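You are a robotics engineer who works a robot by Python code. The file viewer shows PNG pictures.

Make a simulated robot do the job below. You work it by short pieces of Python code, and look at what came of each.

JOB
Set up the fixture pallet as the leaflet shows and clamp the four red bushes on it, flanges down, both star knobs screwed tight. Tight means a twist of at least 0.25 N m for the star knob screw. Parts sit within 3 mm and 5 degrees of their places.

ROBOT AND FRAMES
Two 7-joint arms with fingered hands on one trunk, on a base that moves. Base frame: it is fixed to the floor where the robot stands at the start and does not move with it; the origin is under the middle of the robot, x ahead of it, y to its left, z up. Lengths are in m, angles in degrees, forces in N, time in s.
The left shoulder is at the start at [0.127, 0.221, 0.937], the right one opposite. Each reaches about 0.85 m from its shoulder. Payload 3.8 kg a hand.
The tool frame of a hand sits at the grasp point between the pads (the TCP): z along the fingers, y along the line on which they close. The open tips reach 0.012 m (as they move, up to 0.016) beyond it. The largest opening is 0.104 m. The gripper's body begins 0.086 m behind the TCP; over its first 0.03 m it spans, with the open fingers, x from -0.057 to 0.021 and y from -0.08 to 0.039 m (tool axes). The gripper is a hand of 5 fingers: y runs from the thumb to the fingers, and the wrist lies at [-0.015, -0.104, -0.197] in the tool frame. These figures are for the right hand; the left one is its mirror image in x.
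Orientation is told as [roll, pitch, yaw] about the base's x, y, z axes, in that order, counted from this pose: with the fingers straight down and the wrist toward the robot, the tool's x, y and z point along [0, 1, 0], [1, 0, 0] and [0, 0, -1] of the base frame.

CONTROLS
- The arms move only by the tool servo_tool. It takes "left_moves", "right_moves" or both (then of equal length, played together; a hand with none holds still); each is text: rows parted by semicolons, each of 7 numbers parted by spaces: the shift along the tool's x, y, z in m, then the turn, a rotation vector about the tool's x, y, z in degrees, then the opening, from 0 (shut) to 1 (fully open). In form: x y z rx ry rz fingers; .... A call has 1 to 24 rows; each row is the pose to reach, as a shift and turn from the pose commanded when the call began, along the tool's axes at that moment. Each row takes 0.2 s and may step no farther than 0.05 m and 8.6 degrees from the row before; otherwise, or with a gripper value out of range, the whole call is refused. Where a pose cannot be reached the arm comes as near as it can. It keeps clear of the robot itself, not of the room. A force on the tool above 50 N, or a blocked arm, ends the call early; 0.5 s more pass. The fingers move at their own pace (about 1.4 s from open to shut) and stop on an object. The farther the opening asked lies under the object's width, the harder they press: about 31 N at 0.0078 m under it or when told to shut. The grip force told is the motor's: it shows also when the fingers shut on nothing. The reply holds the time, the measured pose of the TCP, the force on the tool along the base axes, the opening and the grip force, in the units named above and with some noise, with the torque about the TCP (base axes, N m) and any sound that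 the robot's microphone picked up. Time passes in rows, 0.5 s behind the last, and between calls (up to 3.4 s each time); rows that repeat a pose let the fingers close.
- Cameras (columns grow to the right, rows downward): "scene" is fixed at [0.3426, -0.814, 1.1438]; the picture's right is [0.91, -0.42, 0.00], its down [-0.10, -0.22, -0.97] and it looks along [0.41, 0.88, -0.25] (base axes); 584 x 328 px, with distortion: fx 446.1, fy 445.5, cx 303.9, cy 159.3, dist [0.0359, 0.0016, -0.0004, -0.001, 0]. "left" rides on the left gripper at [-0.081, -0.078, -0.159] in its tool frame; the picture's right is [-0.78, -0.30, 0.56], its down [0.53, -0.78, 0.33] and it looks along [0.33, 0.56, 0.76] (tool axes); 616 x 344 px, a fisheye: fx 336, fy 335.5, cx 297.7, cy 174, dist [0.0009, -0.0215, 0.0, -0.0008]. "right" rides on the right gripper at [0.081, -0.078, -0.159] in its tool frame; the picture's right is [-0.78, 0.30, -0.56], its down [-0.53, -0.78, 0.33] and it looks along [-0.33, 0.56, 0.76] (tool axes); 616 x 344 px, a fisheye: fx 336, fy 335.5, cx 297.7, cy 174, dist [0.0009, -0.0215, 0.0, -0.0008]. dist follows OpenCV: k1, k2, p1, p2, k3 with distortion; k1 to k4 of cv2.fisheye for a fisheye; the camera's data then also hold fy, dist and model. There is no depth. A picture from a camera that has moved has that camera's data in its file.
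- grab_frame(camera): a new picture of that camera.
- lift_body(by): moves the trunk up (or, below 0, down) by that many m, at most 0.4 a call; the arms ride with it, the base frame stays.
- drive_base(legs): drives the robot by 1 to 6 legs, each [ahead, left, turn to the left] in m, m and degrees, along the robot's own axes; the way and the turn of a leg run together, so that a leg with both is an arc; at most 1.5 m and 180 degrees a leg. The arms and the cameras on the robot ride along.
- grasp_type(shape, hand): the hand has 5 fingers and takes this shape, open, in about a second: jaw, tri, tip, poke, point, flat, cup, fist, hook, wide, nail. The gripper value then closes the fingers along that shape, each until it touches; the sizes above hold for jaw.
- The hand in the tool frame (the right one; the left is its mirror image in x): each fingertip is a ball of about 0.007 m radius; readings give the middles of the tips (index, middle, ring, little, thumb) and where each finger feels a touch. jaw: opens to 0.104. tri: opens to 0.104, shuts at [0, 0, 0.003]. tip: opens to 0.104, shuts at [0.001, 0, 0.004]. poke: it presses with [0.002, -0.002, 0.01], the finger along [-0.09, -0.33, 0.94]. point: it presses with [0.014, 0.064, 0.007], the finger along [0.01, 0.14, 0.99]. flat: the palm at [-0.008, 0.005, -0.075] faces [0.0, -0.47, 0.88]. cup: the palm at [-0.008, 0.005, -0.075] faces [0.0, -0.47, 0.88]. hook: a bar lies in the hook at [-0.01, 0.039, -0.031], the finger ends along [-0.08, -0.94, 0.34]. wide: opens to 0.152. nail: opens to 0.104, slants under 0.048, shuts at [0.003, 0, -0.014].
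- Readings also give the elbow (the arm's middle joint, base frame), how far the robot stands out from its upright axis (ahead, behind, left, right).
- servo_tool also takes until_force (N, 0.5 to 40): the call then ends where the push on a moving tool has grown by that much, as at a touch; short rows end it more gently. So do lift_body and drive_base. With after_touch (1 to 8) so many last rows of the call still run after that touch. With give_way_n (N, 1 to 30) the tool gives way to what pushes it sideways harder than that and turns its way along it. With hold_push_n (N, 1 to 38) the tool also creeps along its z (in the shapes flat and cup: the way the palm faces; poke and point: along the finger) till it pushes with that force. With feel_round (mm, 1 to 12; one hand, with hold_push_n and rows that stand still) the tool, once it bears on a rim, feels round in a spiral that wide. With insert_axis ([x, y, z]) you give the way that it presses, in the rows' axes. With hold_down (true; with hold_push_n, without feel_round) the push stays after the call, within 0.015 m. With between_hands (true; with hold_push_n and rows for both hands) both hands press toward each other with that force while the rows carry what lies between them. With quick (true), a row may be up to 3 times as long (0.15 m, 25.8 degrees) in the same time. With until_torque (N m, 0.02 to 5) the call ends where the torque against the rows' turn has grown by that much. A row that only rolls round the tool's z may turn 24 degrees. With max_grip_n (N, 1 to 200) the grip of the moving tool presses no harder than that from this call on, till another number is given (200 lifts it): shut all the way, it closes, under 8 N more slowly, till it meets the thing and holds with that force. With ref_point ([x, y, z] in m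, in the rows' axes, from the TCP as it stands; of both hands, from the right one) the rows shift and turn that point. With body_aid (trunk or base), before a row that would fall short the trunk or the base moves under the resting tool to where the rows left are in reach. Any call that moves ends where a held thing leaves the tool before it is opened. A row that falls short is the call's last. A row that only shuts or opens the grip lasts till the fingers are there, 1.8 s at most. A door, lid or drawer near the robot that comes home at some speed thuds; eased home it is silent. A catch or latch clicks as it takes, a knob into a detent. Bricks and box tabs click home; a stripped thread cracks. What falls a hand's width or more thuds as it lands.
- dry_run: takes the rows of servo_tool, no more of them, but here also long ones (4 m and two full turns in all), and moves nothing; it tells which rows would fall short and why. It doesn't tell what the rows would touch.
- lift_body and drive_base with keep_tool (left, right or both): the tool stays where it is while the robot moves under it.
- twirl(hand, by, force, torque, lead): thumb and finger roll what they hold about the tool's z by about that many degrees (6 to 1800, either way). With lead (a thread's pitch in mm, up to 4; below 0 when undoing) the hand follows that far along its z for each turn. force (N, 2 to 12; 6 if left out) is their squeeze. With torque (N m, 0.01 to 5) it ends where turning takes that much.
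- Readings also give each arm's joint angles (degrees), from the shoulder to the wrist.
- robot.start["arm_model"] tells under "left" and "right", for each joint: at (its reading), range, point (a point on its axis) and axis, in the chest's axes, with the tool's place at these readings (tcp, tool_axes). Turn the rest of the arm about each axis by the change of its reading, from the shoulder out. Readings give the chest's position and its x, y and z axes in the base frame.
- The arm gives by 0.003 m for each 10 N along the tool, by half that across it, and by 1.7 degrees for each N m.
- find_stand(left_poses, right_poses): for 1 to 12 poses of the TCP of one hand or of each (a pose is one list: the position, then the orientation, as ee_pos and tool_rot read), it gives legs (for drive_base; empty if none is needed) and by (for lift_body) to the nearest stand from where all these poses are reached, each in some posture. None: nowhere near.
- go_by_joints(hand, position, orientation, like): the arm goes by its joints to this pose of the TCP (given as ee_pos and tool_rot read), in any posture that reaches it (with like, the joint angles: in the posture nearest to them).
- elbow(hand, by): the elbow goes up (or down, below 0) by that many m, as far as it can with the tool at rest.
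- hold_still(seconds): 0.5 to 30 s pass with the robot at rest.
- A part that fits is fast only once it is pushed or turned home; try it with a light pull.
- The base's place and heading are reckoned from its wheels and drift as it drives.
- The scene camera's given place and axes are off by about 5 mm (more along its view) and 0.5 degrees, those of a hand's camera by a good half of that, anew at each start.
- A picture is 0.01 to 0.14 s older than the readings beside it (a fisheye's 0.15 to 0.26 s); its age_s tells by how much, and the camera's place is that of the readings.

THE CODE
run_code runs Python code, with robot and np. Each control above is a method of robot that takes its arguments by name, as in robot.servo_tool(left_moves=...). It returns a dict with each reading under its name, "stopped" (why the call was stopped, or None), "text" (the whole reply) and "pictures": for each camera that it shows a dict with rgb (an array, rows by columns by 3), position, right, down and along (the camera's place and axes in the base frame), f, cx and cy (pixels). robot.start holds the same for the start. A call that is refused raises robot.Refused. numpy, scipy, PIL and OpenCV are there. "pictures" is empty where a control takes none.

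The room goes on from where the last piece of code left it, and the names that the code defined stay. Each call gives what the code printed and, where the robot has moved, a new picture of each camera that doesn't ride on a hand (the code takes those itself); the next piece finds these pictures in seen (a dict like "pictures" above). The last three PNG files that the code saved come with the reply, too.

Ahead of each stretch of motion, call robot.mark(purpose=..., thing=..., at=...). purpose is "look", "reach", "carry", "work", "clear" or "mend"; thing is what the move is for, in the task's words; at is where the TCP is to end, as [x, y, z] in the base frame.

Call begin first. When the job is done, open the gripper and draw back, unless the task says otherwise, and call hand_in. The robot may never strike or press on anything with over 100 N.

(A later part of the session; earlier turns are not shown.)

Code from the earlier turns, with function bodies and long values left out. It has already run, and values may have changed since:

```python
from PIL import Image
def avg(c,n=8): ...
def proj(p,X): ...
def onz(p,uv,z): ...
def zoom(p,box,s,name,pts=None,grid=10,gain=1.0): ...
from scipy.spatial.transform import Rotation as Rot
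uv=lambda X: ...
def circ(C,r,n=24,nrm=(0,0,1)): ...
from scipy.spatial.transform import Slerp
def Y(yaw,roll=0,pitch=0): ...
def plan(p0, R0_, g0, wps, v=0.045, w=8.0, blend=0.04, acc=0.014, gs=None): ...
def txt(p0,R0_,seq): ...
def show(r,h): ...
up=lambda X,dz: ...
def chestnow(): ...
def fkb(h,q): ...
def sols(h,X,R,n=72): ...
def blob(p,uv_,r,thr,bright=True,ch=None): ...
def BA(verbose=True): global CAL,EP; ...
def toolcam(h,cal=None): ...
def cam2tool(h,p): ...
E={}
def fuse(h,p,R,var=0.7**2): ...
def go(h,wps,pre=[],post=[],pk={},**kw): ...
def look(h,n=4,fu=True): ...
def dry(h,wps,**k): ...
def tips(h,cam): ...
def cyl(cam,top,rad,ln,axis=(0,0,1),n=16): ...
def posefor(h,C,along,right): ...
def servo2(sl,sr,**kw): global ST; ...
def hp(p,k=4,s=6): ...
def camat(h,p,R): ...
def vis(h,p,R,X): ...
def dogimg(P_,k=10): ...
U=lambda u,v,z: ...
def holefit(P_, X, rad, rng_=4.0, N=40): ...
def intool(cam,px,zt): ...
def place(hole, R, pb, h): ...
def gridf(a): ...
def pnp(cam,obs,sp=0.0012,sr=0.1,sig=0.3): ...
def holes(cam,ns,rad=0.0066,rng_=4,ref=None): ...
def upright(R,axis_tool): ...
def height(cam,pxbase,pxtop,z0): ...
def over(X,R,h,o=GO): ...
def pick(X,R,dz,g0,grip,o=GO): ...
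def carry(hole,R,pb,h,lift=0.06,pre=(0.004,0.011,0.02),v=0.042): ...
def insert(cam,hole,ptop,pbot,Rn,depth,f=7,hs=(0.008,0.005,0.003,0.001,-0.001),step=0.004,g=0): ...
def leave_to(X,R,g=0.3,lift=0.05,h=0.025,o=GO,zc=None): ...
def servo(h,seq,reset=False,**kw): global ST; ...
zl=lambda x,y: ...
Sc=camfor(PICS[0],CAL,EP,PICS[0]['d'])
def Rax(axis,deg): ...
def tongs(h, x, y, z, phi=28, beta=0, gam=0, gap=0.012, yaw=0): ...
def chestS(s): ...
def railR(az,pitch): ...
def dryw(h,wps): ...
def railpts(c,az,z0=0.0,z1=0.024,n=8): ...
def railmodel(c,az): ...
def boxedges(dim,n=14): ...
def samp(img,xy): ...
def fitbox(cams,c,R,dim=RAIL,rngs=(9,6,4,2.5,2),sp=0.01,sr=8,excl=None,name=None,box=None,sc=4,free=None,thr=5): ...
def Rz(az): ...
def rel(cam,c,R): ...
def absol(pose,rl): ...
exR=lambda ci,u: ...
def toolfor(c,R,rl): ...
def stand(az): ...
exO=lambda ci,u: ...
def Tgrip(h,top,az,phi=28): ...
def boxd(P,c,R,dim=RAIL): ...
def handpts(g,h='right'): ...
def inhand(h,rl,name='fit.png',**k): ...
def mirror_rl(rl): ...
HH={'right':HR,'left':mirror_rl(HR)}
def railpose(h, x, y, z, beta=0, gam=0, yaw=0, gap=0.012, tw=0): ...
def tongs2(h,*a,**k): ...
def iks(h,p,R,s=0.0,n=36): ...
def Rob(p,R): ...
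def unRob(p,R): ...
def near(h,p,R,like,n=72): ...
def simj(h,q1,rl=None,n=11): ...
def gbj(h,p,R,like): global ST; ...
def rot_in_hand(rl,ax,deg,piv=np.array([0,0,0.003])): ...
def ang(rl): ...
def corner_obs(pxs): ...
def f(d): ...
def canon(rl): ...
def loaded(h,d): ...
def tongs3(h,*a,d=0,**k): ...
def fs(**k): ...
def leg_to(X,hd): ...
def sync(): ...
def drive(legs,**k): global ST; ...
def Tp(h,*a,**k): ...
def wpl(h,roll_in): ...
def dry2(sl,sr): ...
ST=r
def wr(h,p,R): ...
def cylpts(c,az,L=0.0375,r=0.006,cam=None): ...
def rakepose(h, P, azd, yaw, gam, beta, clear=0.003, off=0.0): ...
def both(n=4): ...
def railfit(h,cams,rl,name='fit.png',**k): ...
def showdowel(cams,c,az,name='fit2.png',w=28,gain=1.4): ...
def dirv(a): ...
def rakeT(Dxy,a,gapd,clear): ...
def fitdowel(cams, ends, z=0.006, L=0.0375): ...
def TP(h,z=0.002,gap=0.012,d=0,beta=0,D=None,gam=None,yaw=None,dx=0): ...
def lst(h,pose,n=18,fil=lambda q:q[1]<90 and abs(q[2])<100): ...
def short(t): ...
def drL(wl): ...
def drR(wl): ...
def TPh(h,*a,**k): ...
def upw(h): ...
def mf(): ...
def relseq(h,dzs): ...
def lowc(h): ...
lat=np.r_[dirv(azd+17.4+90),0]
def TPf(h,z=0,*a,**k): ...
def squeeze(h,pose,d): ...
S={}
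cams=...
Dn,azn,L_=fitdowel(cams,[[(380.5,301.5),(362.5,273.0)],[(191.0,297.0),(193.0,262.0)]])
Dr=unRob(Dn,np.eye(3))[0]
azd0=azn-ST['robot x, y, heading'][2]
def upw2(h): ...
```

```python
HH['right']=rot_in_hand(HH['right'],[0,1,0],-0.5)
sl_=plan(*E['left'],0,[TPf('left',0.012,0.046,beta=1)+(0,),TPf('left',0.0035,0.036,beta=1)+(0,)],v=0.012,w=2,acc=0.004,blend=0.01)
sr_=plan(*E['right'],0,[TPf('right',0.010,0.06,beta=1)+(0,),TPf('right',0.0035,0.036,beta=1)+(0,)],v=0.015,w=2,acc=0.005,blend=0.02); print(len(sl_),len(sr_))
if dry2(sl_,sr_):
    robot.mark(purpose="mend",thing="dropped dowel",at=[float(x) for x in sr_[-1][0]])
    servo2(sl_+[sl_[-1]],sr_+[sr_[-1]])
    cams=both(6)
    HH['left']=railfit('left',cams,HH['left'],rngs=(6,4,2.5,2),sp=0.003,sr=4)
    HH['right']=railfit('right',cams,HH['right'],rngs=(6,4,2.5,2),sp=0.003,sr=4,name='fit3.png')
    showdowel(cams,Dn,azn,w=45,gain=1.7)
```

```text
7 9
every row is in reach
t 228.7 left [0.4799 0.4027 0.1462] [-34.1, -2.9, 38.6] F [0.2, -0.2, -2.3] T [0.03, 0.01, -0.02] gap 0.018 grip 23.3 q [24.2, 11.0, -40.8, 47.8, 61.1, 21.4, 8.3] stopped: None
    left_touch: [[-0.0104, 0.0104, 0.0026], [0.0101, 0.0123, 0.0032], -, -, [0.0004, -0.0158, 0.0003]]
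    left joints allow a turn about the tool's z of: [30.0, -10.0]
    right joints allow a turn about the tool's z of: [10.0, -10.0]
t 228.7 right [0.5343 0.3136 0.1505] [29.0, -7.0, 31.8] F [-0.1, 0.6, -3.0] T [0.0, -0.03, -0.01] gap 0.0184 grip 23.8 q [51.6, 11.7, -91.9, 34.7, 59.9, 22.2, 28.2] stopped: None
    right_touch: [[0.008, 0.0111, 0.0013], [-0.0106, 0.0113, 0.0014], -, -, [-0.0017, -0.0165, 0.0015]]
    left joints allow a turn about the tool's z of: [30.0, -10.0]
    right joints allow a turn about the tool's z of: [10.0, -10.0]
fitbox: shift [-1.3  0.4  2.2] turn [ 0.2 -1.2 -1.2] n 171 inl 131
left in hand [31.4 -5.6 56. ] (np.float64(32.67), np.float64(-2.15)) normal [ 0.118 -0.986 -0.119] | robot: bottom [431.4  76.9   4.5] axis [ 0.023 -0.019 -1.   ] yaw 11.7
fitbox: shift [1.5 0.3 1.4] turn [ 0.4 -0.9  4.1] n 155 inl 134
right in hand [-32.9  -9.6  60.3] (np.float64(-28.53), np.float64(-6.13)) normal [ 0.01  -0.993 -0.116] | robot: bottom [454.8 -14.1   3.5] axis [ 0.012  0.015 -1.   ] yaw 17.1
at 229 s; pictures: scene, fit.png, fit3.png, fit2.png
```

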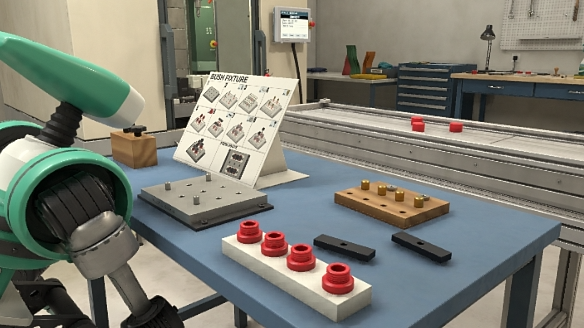

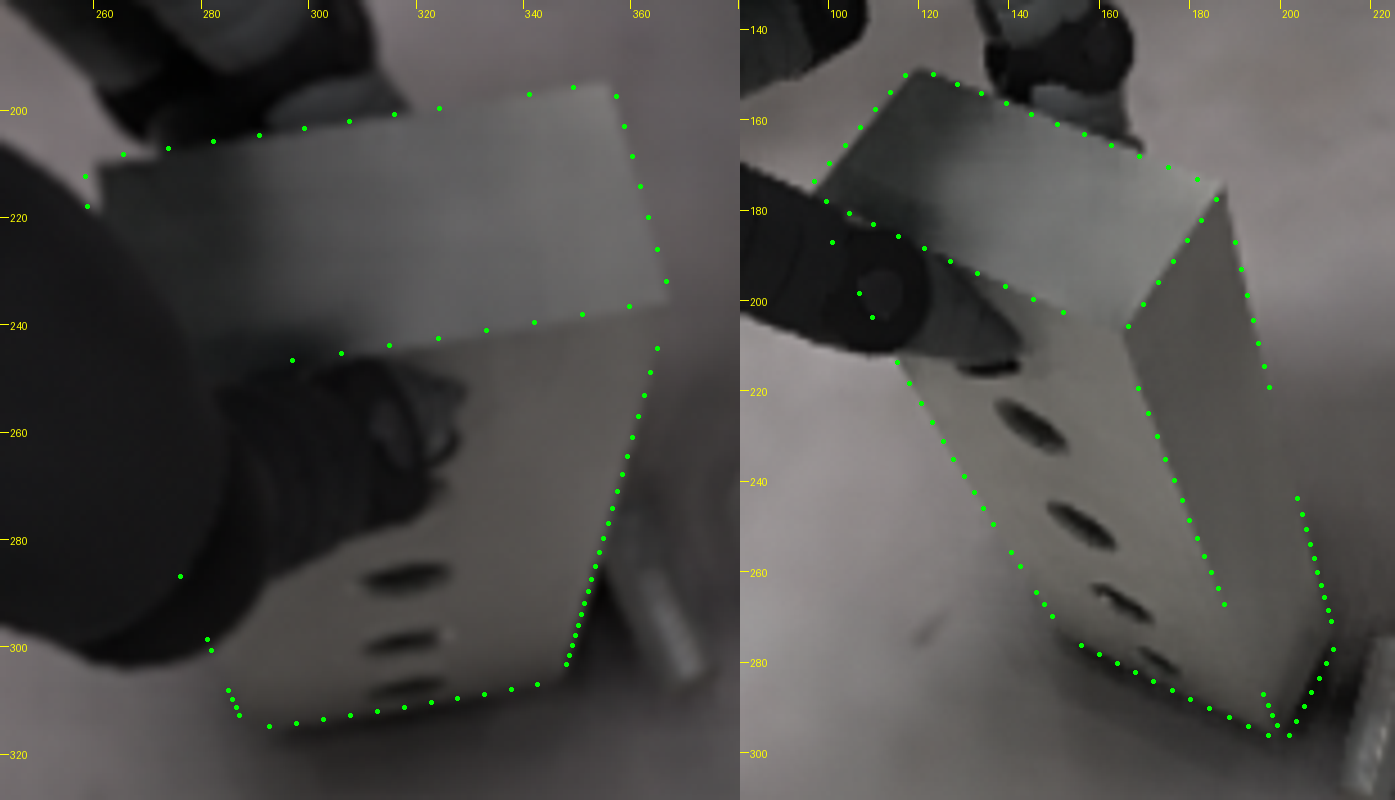

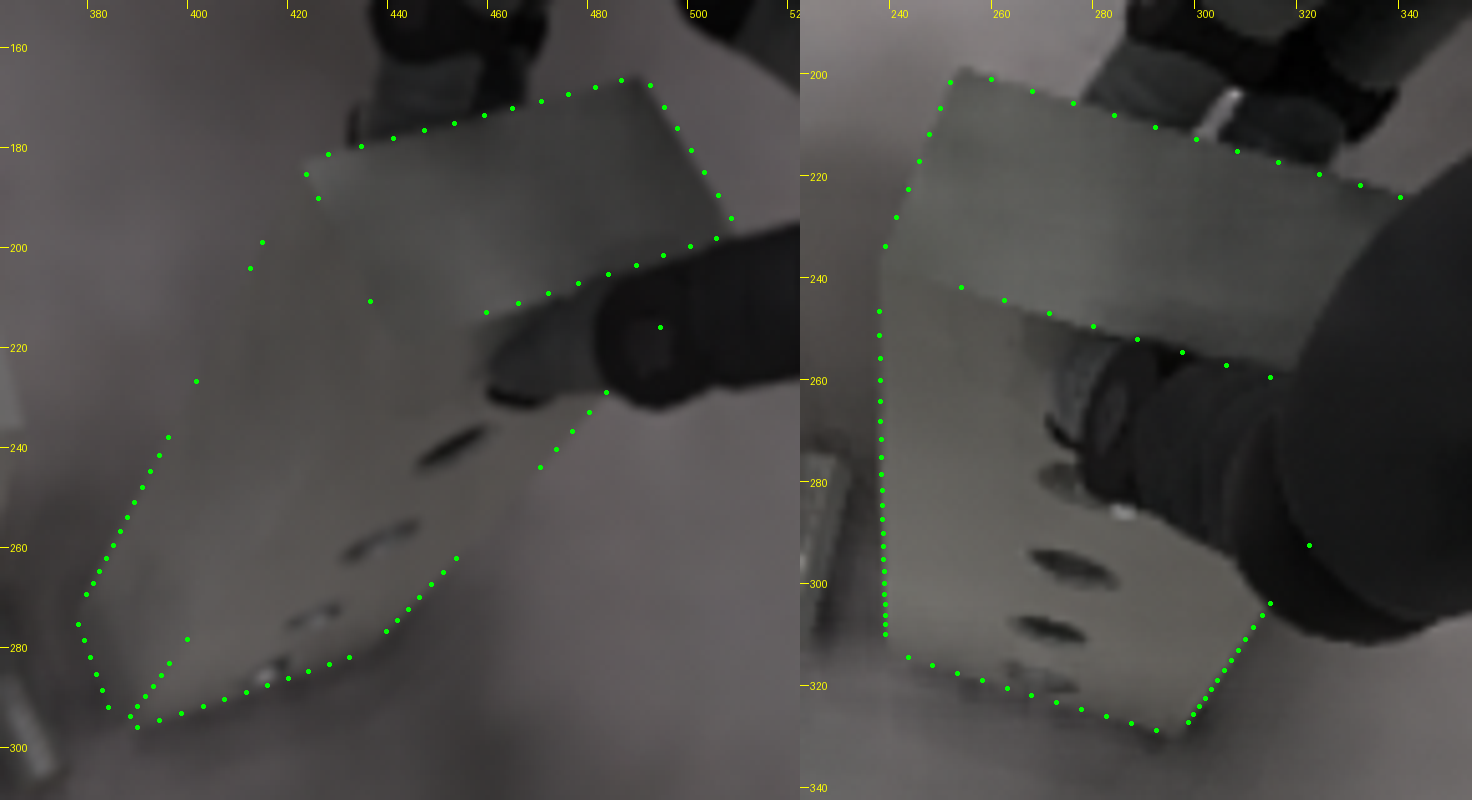

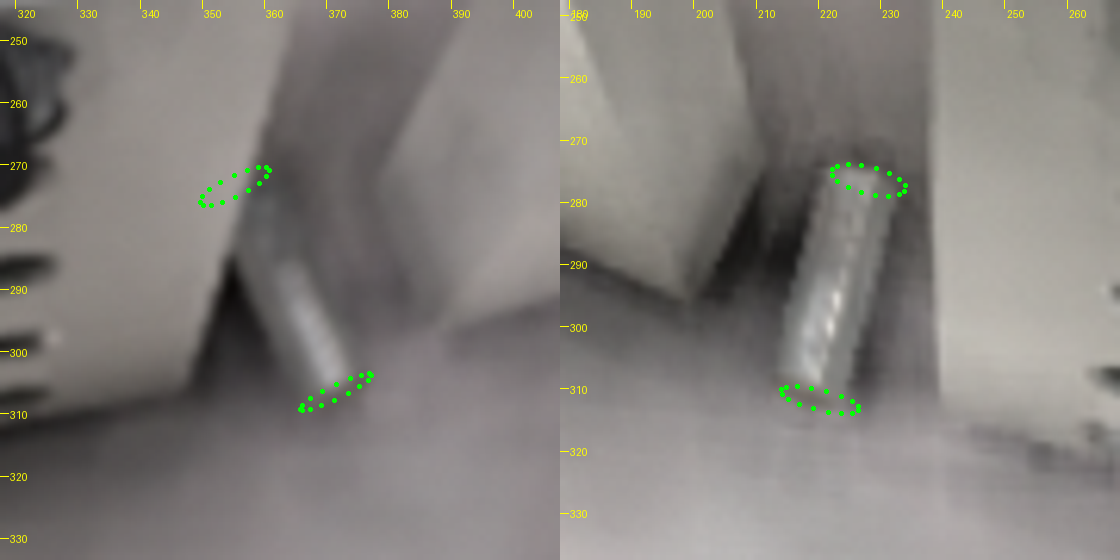

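```python
def armgap(h,q=None,rad=0.058):
    p,R,P_=fkb(h,ST[h+'_joint angles'] if q is None else q); a=P_[2]-P_[1]; a/=np.linalg.norm(a)
    pts=np.array([P_[1]+a*t for t in np.linspace(0.03,0.17,15)]); U_=np.array([uv(x) for x in pts])
    d=np.hypot(np.maximum(0.42-U_[:,0],0),np.maximum(np.maximum(0.76-U_[:,2],U_[:,2]-0.8),0)); return round(d.min()-rad,3)
print(armgap('left'),armgap('right'),unRob(np.array(ST['right_elbow']),np.eye(3))[0])
sc_=dict(Sc); sc_['rgb']=avg('scene',4)['rgb']
p,R,P_=fkb('right',ST['right_joint angles']); a=(P_[2]-P_[1])/np.linalg.norm(P_[2]-P_[1])
pts=list(proj(sc_,np.array([P_[1]+a*t for t in (0,0.05,0.1,0.15,0.2)])))+list(proj(sc_,circ(P_[1]+a*0.11,0.058,24,a)))+list(proj(sc_,np.array([U(0.42,v,z) for v in np.arange(-0.2,0.1,0.025) for z in (0.76,0.8)])))
zoom(sc_,(20,150,220,328),5,'fit.png',pts=pts,grid=20)
for yw in (13,8,4):
    azd=yw; print(yw,[wr(h,*unRob(*TPf(h,0.001,0.012,d=2,beta=-2.3))) for h in ('left','right')])
```

```text
0.068 0.013 [ 0.2553 -0.2521  0.5992]
13 [(array([0.2882, 0.131 , 0.2975]), np.float64(0.5936855582062454)), (array([ 0.3492, -0.1226,  0.3026]), np.float64(0.6072694997711603))]
8 [(array([0.2974, 0.1439, 0.2975]), np.float64(0.5940198391638412)), (array([ 0.3361, -0.114 ,  0.3026]), np.float64(0.6046874420368487))]
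4 [(array([0.3056, 0.1537, 0.2975]), np.float64(0.5948608700500166)), (array([ 0.3262, -0.1063,  0.3026]), np.float64(0.603220845582247))]
at 229 s; pictures: fit.png
```

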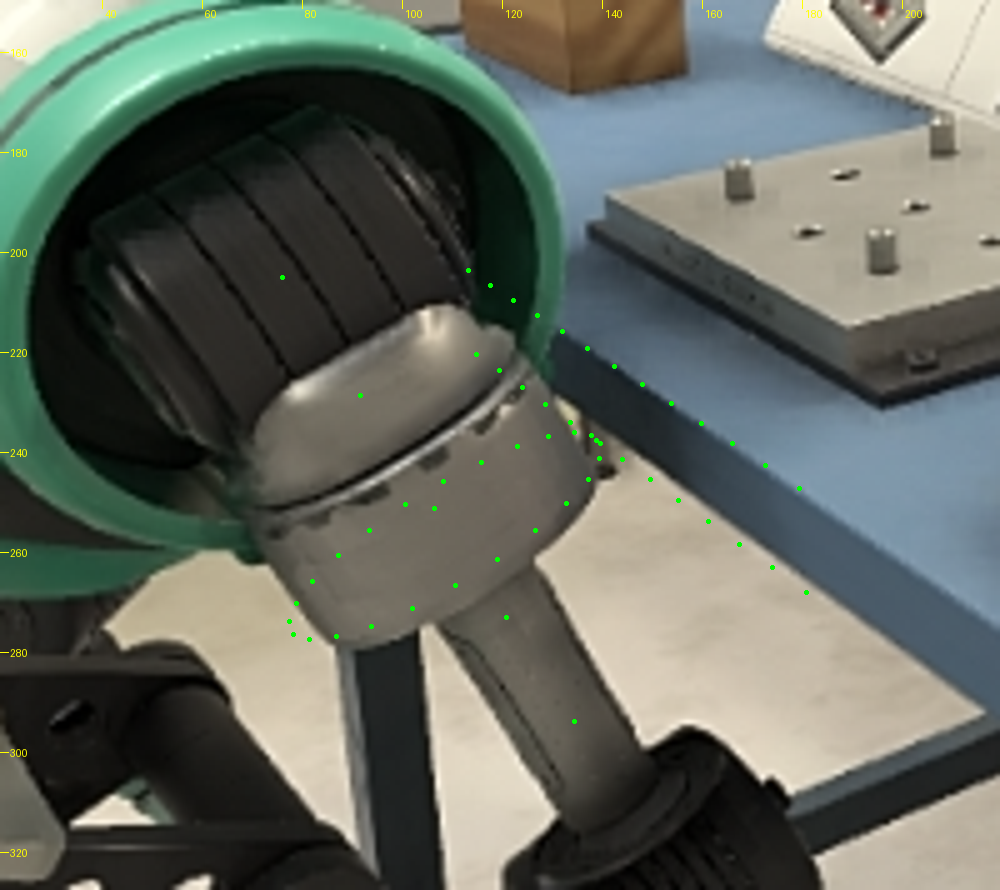

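```python
HH['left']=(HH['left'][0]+0.0012*HH['left'][1][:,0],HH['left'][1])
prof=[(0.033,.003,0,1,13),(0.029,.003,0,1,13),(0.025,.003,0,1,13),(0.021,.003,0,1,12.5),(0.0175,.003,0,1,12),(0.0145,.003,0,1,11.5),(0.012,.0028,0.3,0.8,11),(0.012,.0022,1.2,0,10.5),(0.012,.0016,2.2,-1.2,10),(0.012,.001,3,-2.3,10),(0.008,.001,3,-2.3,10),(0.004,.001,3,-2.3,10),(0.001,.001,3,-2.3,10)]
prof+=[prof[-1]]*3
S={}
for h in ('left','right'):
    S[h]=[TPf(h,z,g,d=d_,beta=b,yaw=yw)+(0,) for g,z,d_,b,yw in prof]
    sl=Slerp([0,1],Rot.from_matrix([E[h][1],S[h][0][1]])); S[h]=[(E[h][0]*0.5+S[h][0][0]*0.5,sl(0.5).as_matrix(),0)]+S[h]
    print(h,((S[h][1][0]-E[h][0])*1000).round(1))
azd=10
if dry2(S['left'],S['right']):
    robot.mark(purpose="mend",thing="dropped dowel",at=[float(x) for x in S['right'][-1][0]])
    servo2(S['left'],S['right']); print(mf(),armgap('right'),ST['left_fingertips'],ST['right_fingertips'])
    cams=both(6)
    HLd=railfit('left',cams,loaded('left',3),rngs=(7,5,3,2.5,2),sp=0.004,sr=4)
    HRd=railfit('right',cams,loaded('right',3),rngs=(7,5,3,2.5,2),sp=0.004,sr=4,name='fit3.png')
    showdowel(cams,Dn,azd+17.4,w=45,gain=1.8)
```

```text
left [ 2.8 -1.6 -1.5]
right [-1.8  1.2 -2.1]
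every row is in reach
t 232.4 left [0.4943 0.3852 0.1451] [-33.2, -2.4, 37.1] F [-5.1, 7.8, 4.9] T [0.01, 0.16, -0.07] gap 0.0185 grip 23.9 q [25.8, 7.9, -39.5, 45.6, 61.0, 19.4, 5.1] stopped: None
    left_mean force: [-4.54, 7.64, 4.54]
    left_touch: [[-0.0089, 0.0096, 0.0019], [0.0097, 0.0121, 0.0035], -, -, [0.0018, -0.0147, 0.0017]]
    left joints allow a turn about the tool's z of: [30.0, 0.0]
    right joints allow a turn about the tool's z of: [10.0, -10.0]
t 232.4 right [0.5208 0.3312 0.1488] [29.1, -5.9, 25.0] F [3.6, -8.0, 2.9] T [-0.11, 0.09, 0.02] gap 0.0184 grip 24.0 q [45.6, 8.5, -79.2, 35.3, 66.6, 19.9, 13.5] stopped: None
    right_mean force: [2.79, -7.6, 1.73]
    right_touch: [[0.008, 0.0116, 0.0031], [-0.0113, 0.012, 0.0019], -, -, [-0.0038, -0.0159, 0.0028]]
    left joints allow a turn about the tool's z of: [30.0, 0.0]
    right joints allow a turn about the tool's z of: [10.0, -10.0]
[array([-4.54,  7.64,  4.54]), array([ 2.79, -7.6 ,  1.73])] 0.028 [[-0.0079, 0.0133, 0.002], [0.0084, 0.0158, 0.0027], [0.0249, -0.0056, -0.0662], [0.0375, -0.0045, -0.0695], [0.0022, -0.0145, 0.0026]] [[0.008, 0.0157, 0.0039], [-0.0105, 0.015, 0.0037], [-0.0251, -0.0031, -0.0665], [-0.0373, -0.0049, -0.0708], [-0.001, -0.0154, 0.0025]]
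fitbox: shift [-0.6  1.2  1.7] turn [ 1.3  0.4 -0.4] n 139 inl 96
left in hand [35.1 -5.4 53.2] (np.float64(36.91), np.float64(-1.67)) normal [ 0.119 -0.985 -0.125] | robot: bottom [434.7  67.3   3.8] axis [-0.01   0.064 -0.998] yaw 10.0
fitbox: shift [ 0.2 -0.7  1.1] turn [ 1.1 -0.1  0.8] n 151 inl 101
right in hand [-35.9  -9.6  57.2] (np.float64(-30.59), np.float64(-5.54)) normal [-0.001 -0.994 -0.113] | robot: bottom [446.9   0.    2.5] axis [ 0.012 -0.024 -1.   ] yaw 10.8
at 232 s; pictures: scene, fit.png, fit3.png, fit2.png
```

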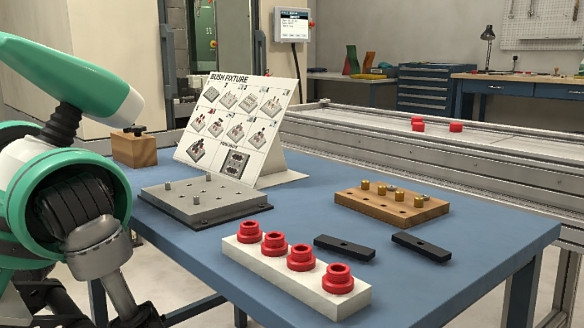

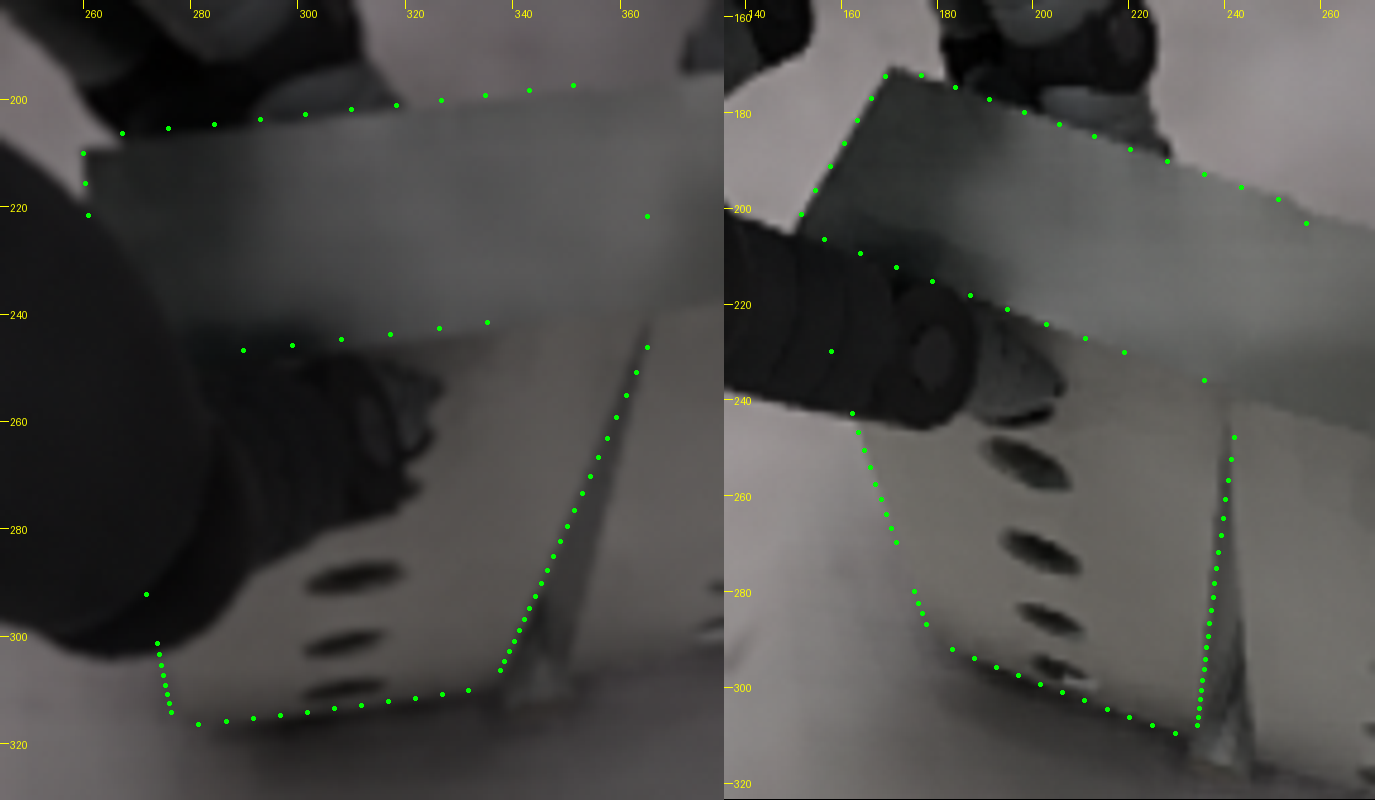

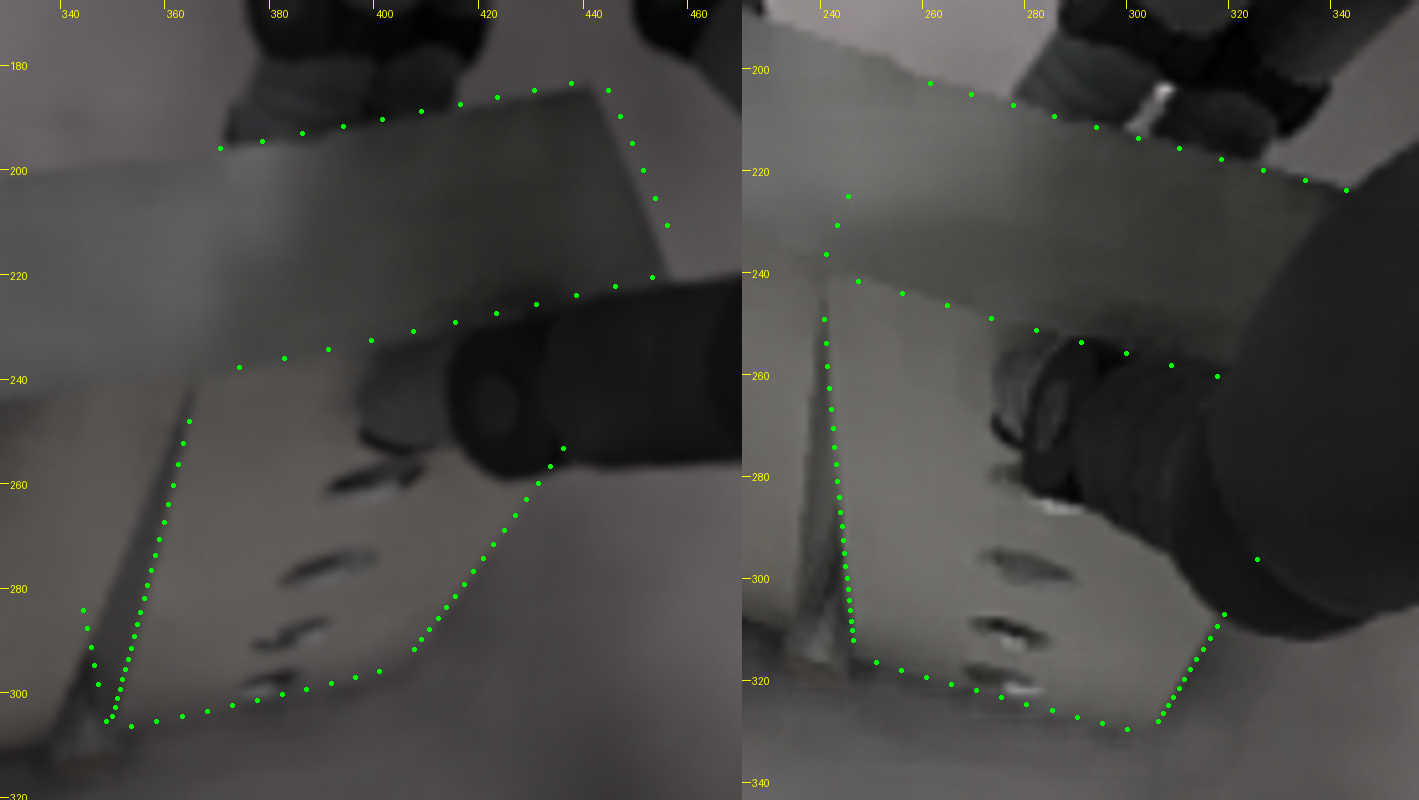

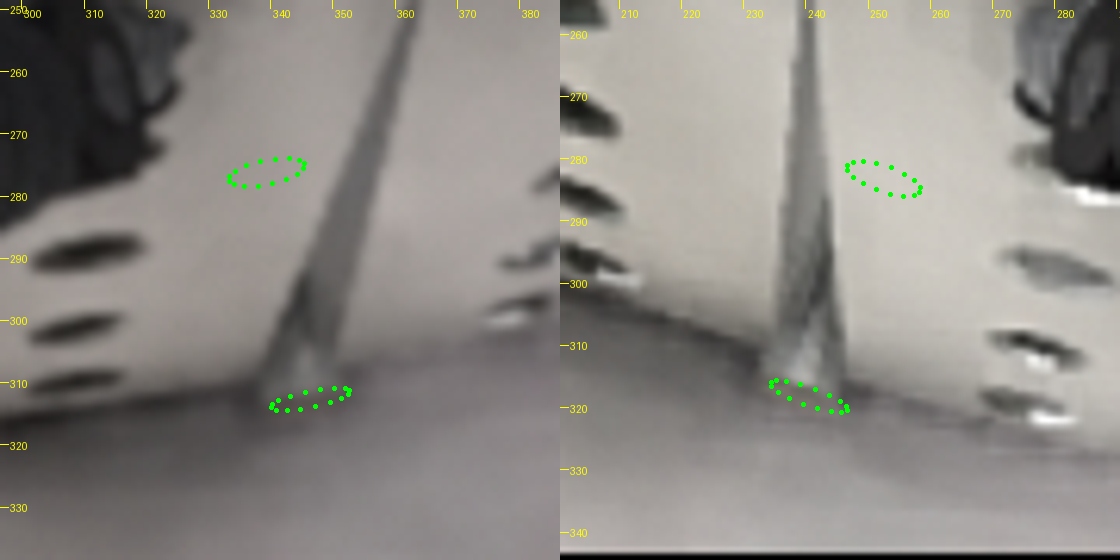

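```python
zs=[0.001,0.002,0.003,0.0045,0.007,0.011,0.016,0.022,0.027,0.031,0.033,0.033,0.033,0.033]
S={h:relseq(h,zs) for h in ('left','right')}
if dry2(S['left'],S['right']):
    robot.mark(purpose="mend",thing="dropped dowel",at=[float(x) for x in S['right'][-1][0]])
    servo2(S['left'],S['right']); print(mf(),armgap('right'),ST['left_fingertips'],ST['right_fingertips'])
    cams=both(6)
    HLd=railfit('left',cams,HLd,rngs=(5,3,2.5,2),sp=0.003,sr=4)
    HRd=railfit('right',cams,HRd,rngs=(5,3,2.5,2),sp=0.003,sr=4,name='fit3.png')
    showdowel(cams,up(Dn,0.03),azd+17.4,w=45,gain=1.8)
```

```text
every row is in reach
t 235.3 left [0.4945 0.3836 0.1773] [-33.3, -2.6, 37.1] F [-2.8, 7.0, -2.6] T [0.05, 0.01, -0.05] gap 0.0183 grip 24.1 q [15.9, 6.1, -25.7, 61.3, 64.4, 10.4, -11.9] stopped: None
    left_mean force: [-2.73, 6.39, -2.79]
    left_touch: [[-0.0106, 0.0095, 0.0021], [0.0098, 0.0121, 0.0028], -, -, [0.0008, -0.0147, 0.0014]]
    left joints allow a turn about the tool's z of: [80.0, 0.0]
    right joints allow a turn about the tool's z of: [0.0, -50.0]
t 235.3 right [0.5209 0.3314 0.1805] [29.1, -6.2, 25.1] F [3.4, -6.4, -2.7] T [-0.02, -0.04, 0.09] gap 0.0189 grip 24.0 q [37.0, 15.5, -62.7, 54.6, 78.6, 11.0, -14.0] stopped: None
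    right_mean force: [3.14, -6.72, -2.09]
    right_touch: [[0.0076, 0.0108, 0.0019], [-0.0106, 0.0107, 0.0021], -, -, [-0.0019, -0.0157, 0.0027]]
    left joints allow a turn about the tool's z of: [80.0, 0.0]
    right joints allow a turn about the tool's z of: [0.0, -50.0]
[array([-2.73,  6.39, -2.79]), array([ 3.14, -6.72, -2.09])] 0.048 [[-0.0079, 0.0133, 0.002], [0.0084, 0.0158, 0.0027], [0.0249, -0.0056, -0.0662], [0.0375, -0.0045, -0.0695], [0.0012, -0.0151, 0.0022]] [[0.008, 0.0157, 0.0039], [-0.0109, 0.0146, 0.0032], [-0.0251, -0.0031, -0.0665], [-0.0373, -0.0049, -0.0708], [-0.0015, -0.0164, 0.0014]]
fitbox: shift [ 1.9 -2.  -0.4] turn [-2.1 -1.7 -2.1] n 130 inl 82
left in hand [33. -5. 55.] (np.float64(34.19), np.float64(-1.52)) normal [ 0.155 -0.978 -0.137] | robot: bottom [437.6  60.5  35.5] axis [ 0.011  0.02  -1.   ] yaw 7.9
fitbox: shift [-2.4  1.5  2. ] turn [1.6 1.1 0.3] n 131 inl 85
right in hand [-32.8 -10.9  56.5] (np.float64(-28.7), np.float64(-5.88)) normal [-0.003 -0.993 -0.118] | robot: bottom [444.3   4.5  36.5] axis [ 0.005  0.008 -1.   ] yaw 11.1
at 235 s; pictures: scene, fit.png, fit3.png, fit2.png
```

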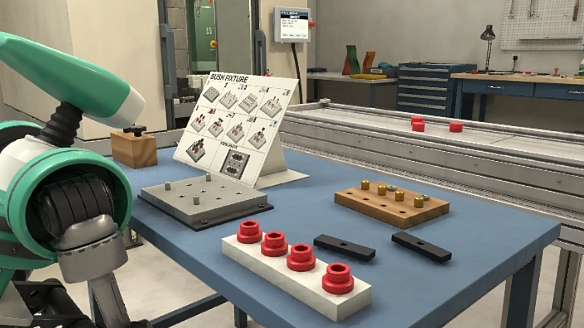

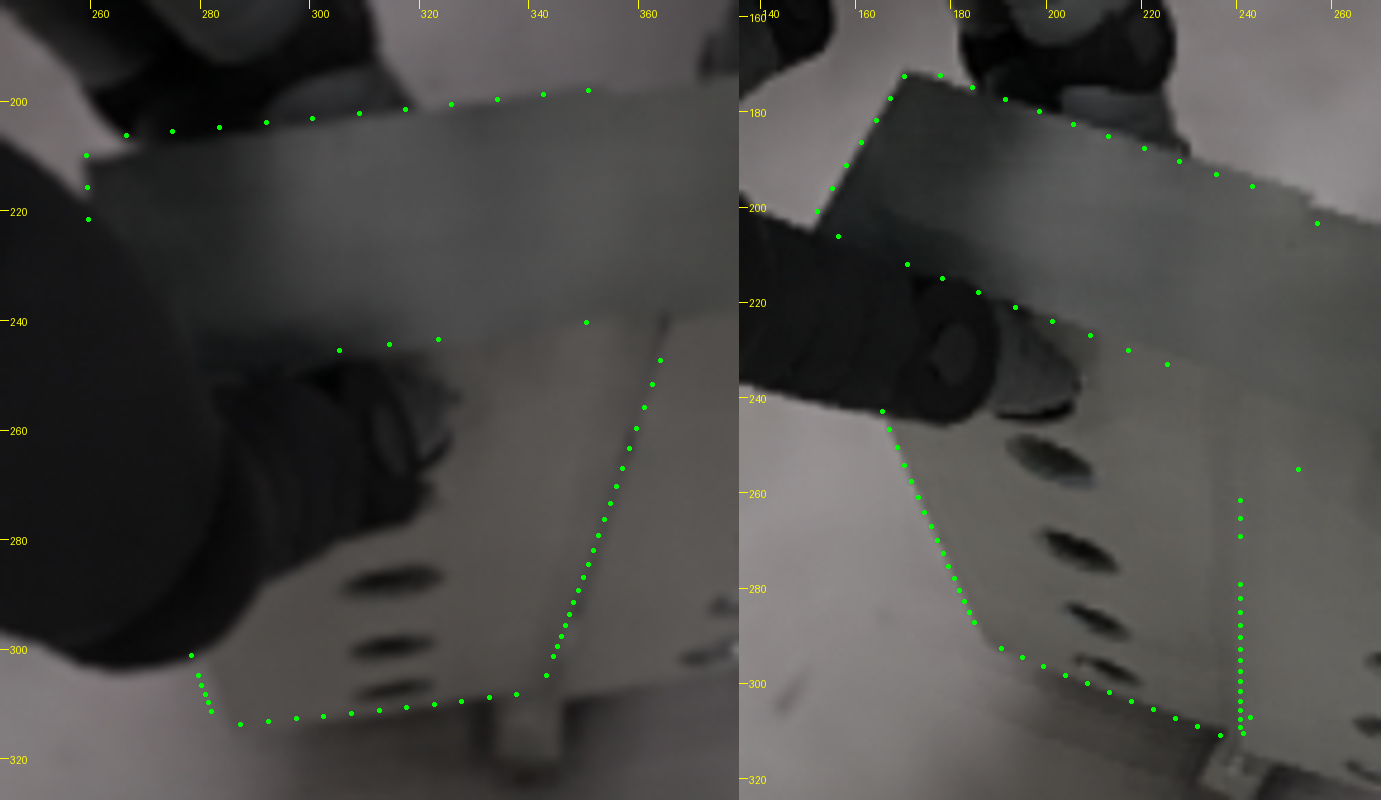

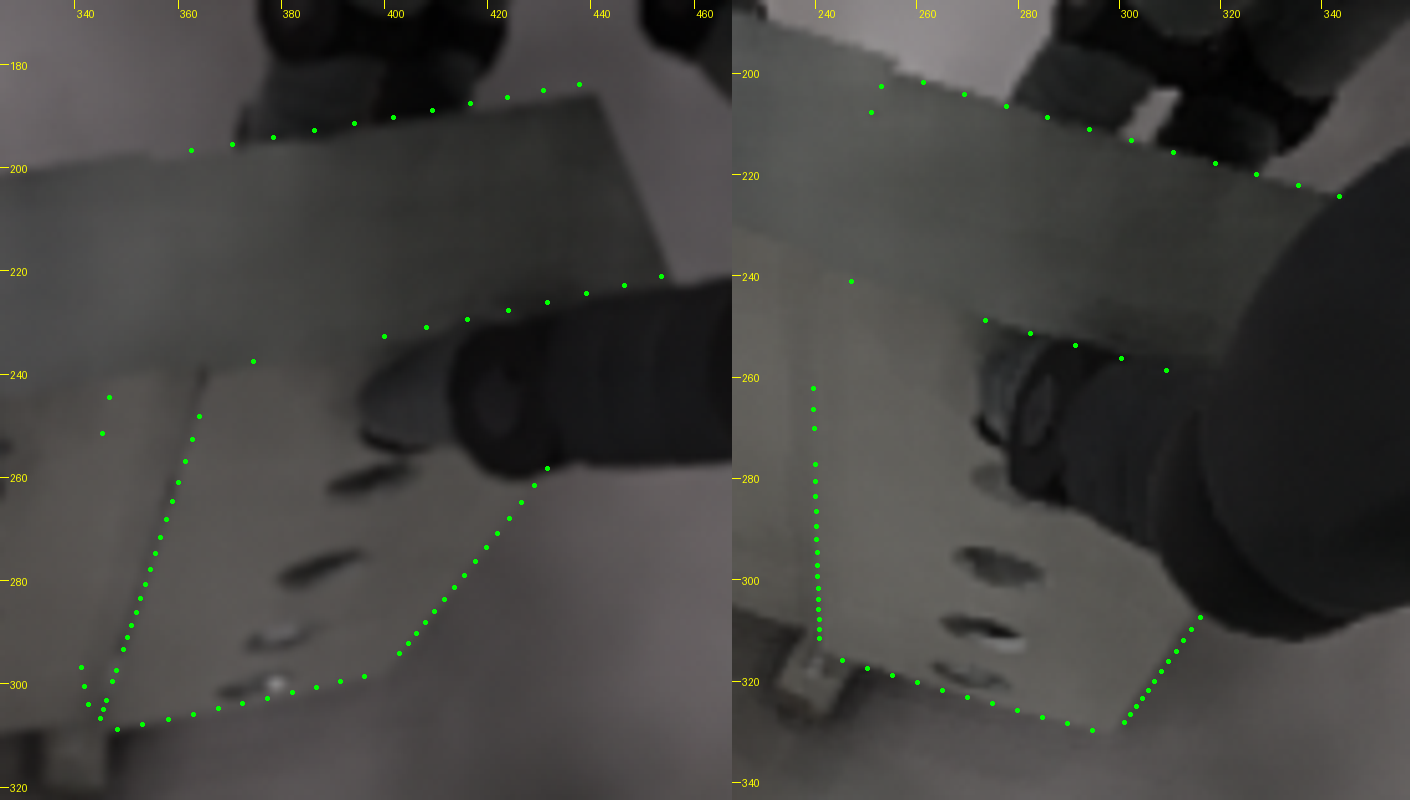

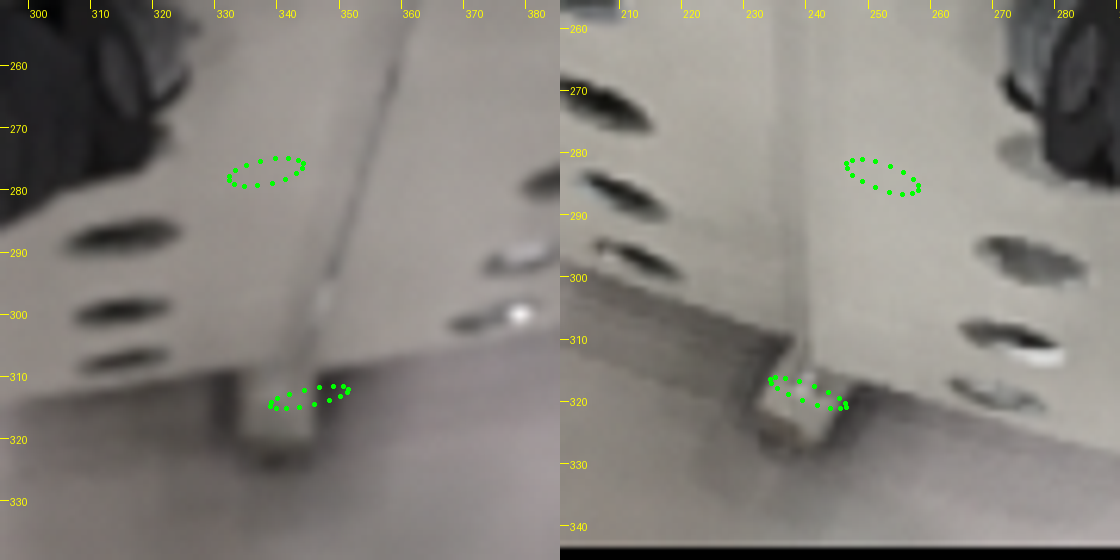

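```python
Image.fromarray(np.clip(1.5*np.r_[cams[0]['rgb'],cams[1]['rgb']],0,255).astype(np.uint8)).resize((1232,1376),Image.LANCZOS).save('lr.png')
print([unRob(onz(c,e,0.006)[0],np.eye(3))[0] for c,e in zip(cams,[(339.3,321.0),(237.5,323.5)])])
zs=[0.001,0.002,0.002,0.002,0.002,0.002,0.002]
servo2(relseq('left',zs),relseq('right',[-z for z in zs])); 
fo=np.r_[dirv(azd+17.4),0]; lat=np.r_[dirv(azd+17.4+90),0]
print([(round(f@fo,2),round(f@lat,2),f[2]) for f in mf()])
```

```text
[array([0.4214, 0.032 , 0.006 ]), array([0.4231, 0.0324, 0.006 ])]
t 236.8 left [0.4934 0.3837 0.1799] [-33.4, -2.6, 36.9] F [-3.9, 5.1, -3.4] T [0.1, 0.0, -0.12] gap 0.0193 grip 23.5 q [15.2, 5.8, -24.8, 62.2, 64.4, 9.8, -13.1] stopped: None
    left_mean force: [-2.85, 5.87, -3.06]
    left_touch: [[-0.0085, 0.0097, 0.0009], [0.0133, 0.0126, 0.003], -, -, [0.0031, -0.0155, 0.0008]]
    left joints allow a turn about the tool's z of: [80.0, 0.0]
    right joints allow a turn about the tool's z of: [0.0, -50.0]
t 236.8 right [0.5217 0.3323 0.1795] [29.0, -6.2, 25.0] F [3.7, -5.4, -2.2] T [-0.03, 0.01, 0.06] gap 0.0189 grip 23.8 q [37.6, 15.3, -63.7, 53.7, 78.0, 11.5, -12.4] stopped: None
    right_mean force: [2.91, -5.61, -1.96]
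    right_touch: [[0.0087, 0.0115, 0.0022], [-0.011, 0.0109, 0.0021], -, -, [-0.0017, -0.0159, 0.0029]]
    left joints allow a turn about the tool's z of: [80.0, 0.0]
    right joints allow a turn about the tool's z of: [0.0, -50.0]
[(np.float64(0.17), np.float64(6.52), np.float64(-3.06)), (np.float64(0.0), np.float64(-6.32), np.float64(-1.96))]
at 237 s; pictures: scene, lr.png
```

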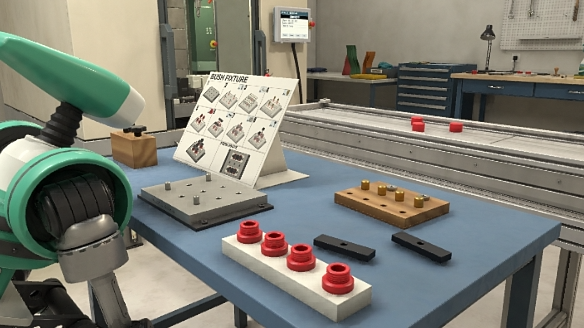

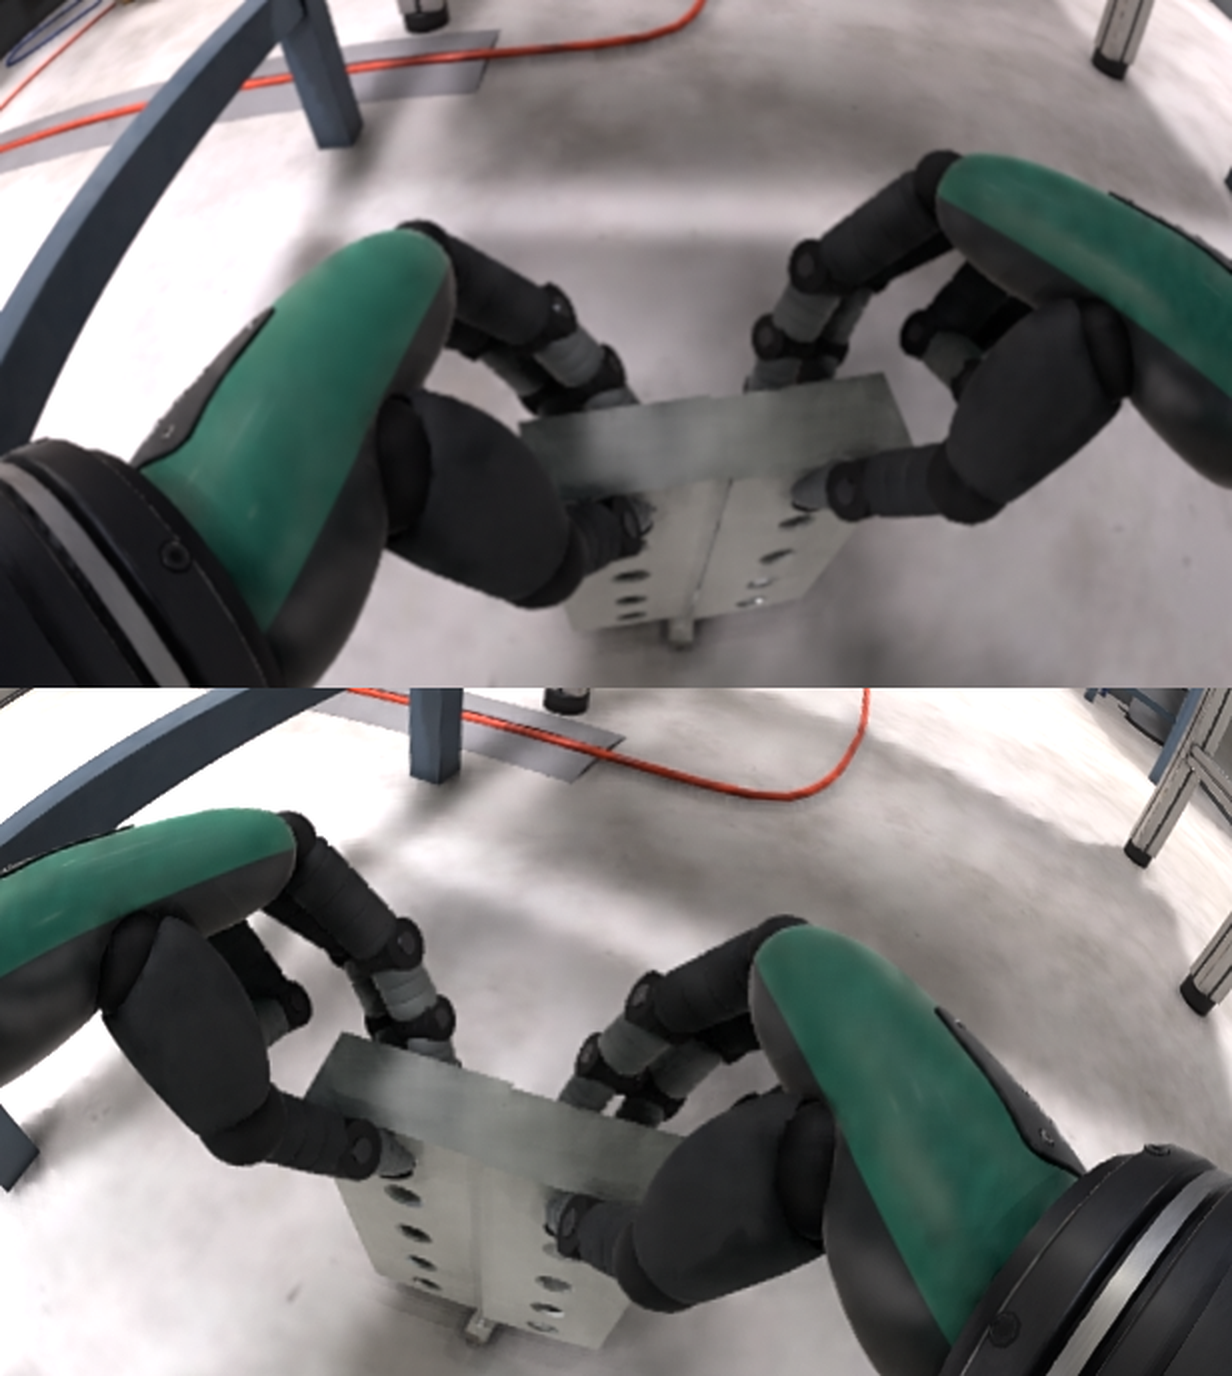

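```python
HH['left']=rot_in_hand((HLd[0]+0.002*HLd[1][:,0],HLd[1]),[0,1,0],0); HH['right']=(HRd[0]+0.003*HRd[1][:,0],HRd[1])
Dr=np.array([0.4405,0.0355,0.006]); Dn=Rob(Dr,np.eye(3))[0]
S={}
for h in ('left','right'):
    t=TPf(h,0.005,0.07); s=1 if h=='left' else -1; p,R=E[h]
    S[h]=[(p+s*lat*0.004,R,0),(p+s*lat*0.010,R,0)]+plan(p+s*lat*0.010,R,0,[TPf(h,0.025,0.06)+(0,),t+(0,)],v=0.012,w=2,acc=0.005,blend=0.012)
    S[h]+=[S[h][-1]]
if dry2(S['left'],S['right']):
    robot.mark(purpose="mend",thing="rails (tongs for the dropped dowel)",at=[float(x) for x in S['right'][-1][0]])
    servo2(S['left'],S['right'])
    cams=both(6)
    HH['left']=railfit('left',cams,HH['left'],rngs=(6,4,2.5,2),sp=0.003,sr=4)
    HH['right']=railfit('right',cams,HH['right'],rngs=(6,4,2.5,2),sp=0.003,sr=4,name='fit3.png')
    showdowel(cams,Dn,azd+17.4,w=45,gain=1.7); print(armgap('right'))
```

```text
every row is in reach
t 238.9 left [0.4785 0.4169 0.1484] [-34.1, -1.2, 39.0] F [0.2, 0.1, -3.1] T [0.04, -0.04, 0.0] gap 0.0177 grip 23.8 q [23.3, 12.7, -38.8, 50.4, 61.9, 18.2, 8.2] stopped: None
    left_touch: [[-0.009, 0.0101, 0.0022], [0.0114, 0.0107, 0.0019], -, -, [0.0, -0.0155, 0.0004]]
    left joints allow a turn about the tool's z of: [40.0, -10.0]
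    right joints allow a turn about the tool's z of: [10.0, -20.0]
t 238.9 right [0.5338 0.3103 0.1515] [29.0, -5.7, 24.1] F [-0.5, 0.6, -2.6] T [0.02, -0.02, -0.01] gap 0.0176 grip 24.3 q [45.6, 13.1, -79.0, 40.0, 68.4, 19.2, 12.9] stopped: None
    right_touch: [[0.0074, 0.0118, 0.0022], [-0.0103, 0.0104, 0.0012], -, -, [-0.0002, -0.0146, 0.0009]]
    left joints allow a turn about the tool's z of: [40.0, -10.0]
    right joints allow a turn about the tool's z of: [10.0, -20.0]
fitbox: shift [-3.4 -1.2  1.2] turn [-0.6  2.4  7.2] n 180 inl 129
left in hand [34.4 -8.4 55. ] (np.float64(35.02), np.float64(-3.81)) normal [ 0.029 -0.994 -0.101] | robot: bottom [423.5  93.7   5.8] axis [-0.047 -0.002 -0.999] yaw 17.0
fitbox: shift [ 1.7 -0.1  0.8] turn [-1.9  0.2 -4. ] n 171 inl 138
right in hand [-34.6  -9.6  58.2] (np.float64(-30.32), np.float64(-6.85)) normal [ 0.066 -0.993 -0.099] | robot: bottom [449.5 -23.7   4.5] axis [-0.017 -0.025 -1.   ] yaw 6.1
0.028
at 239 s; pictures: scene, fit.png, fit3.png, fit2.png
```

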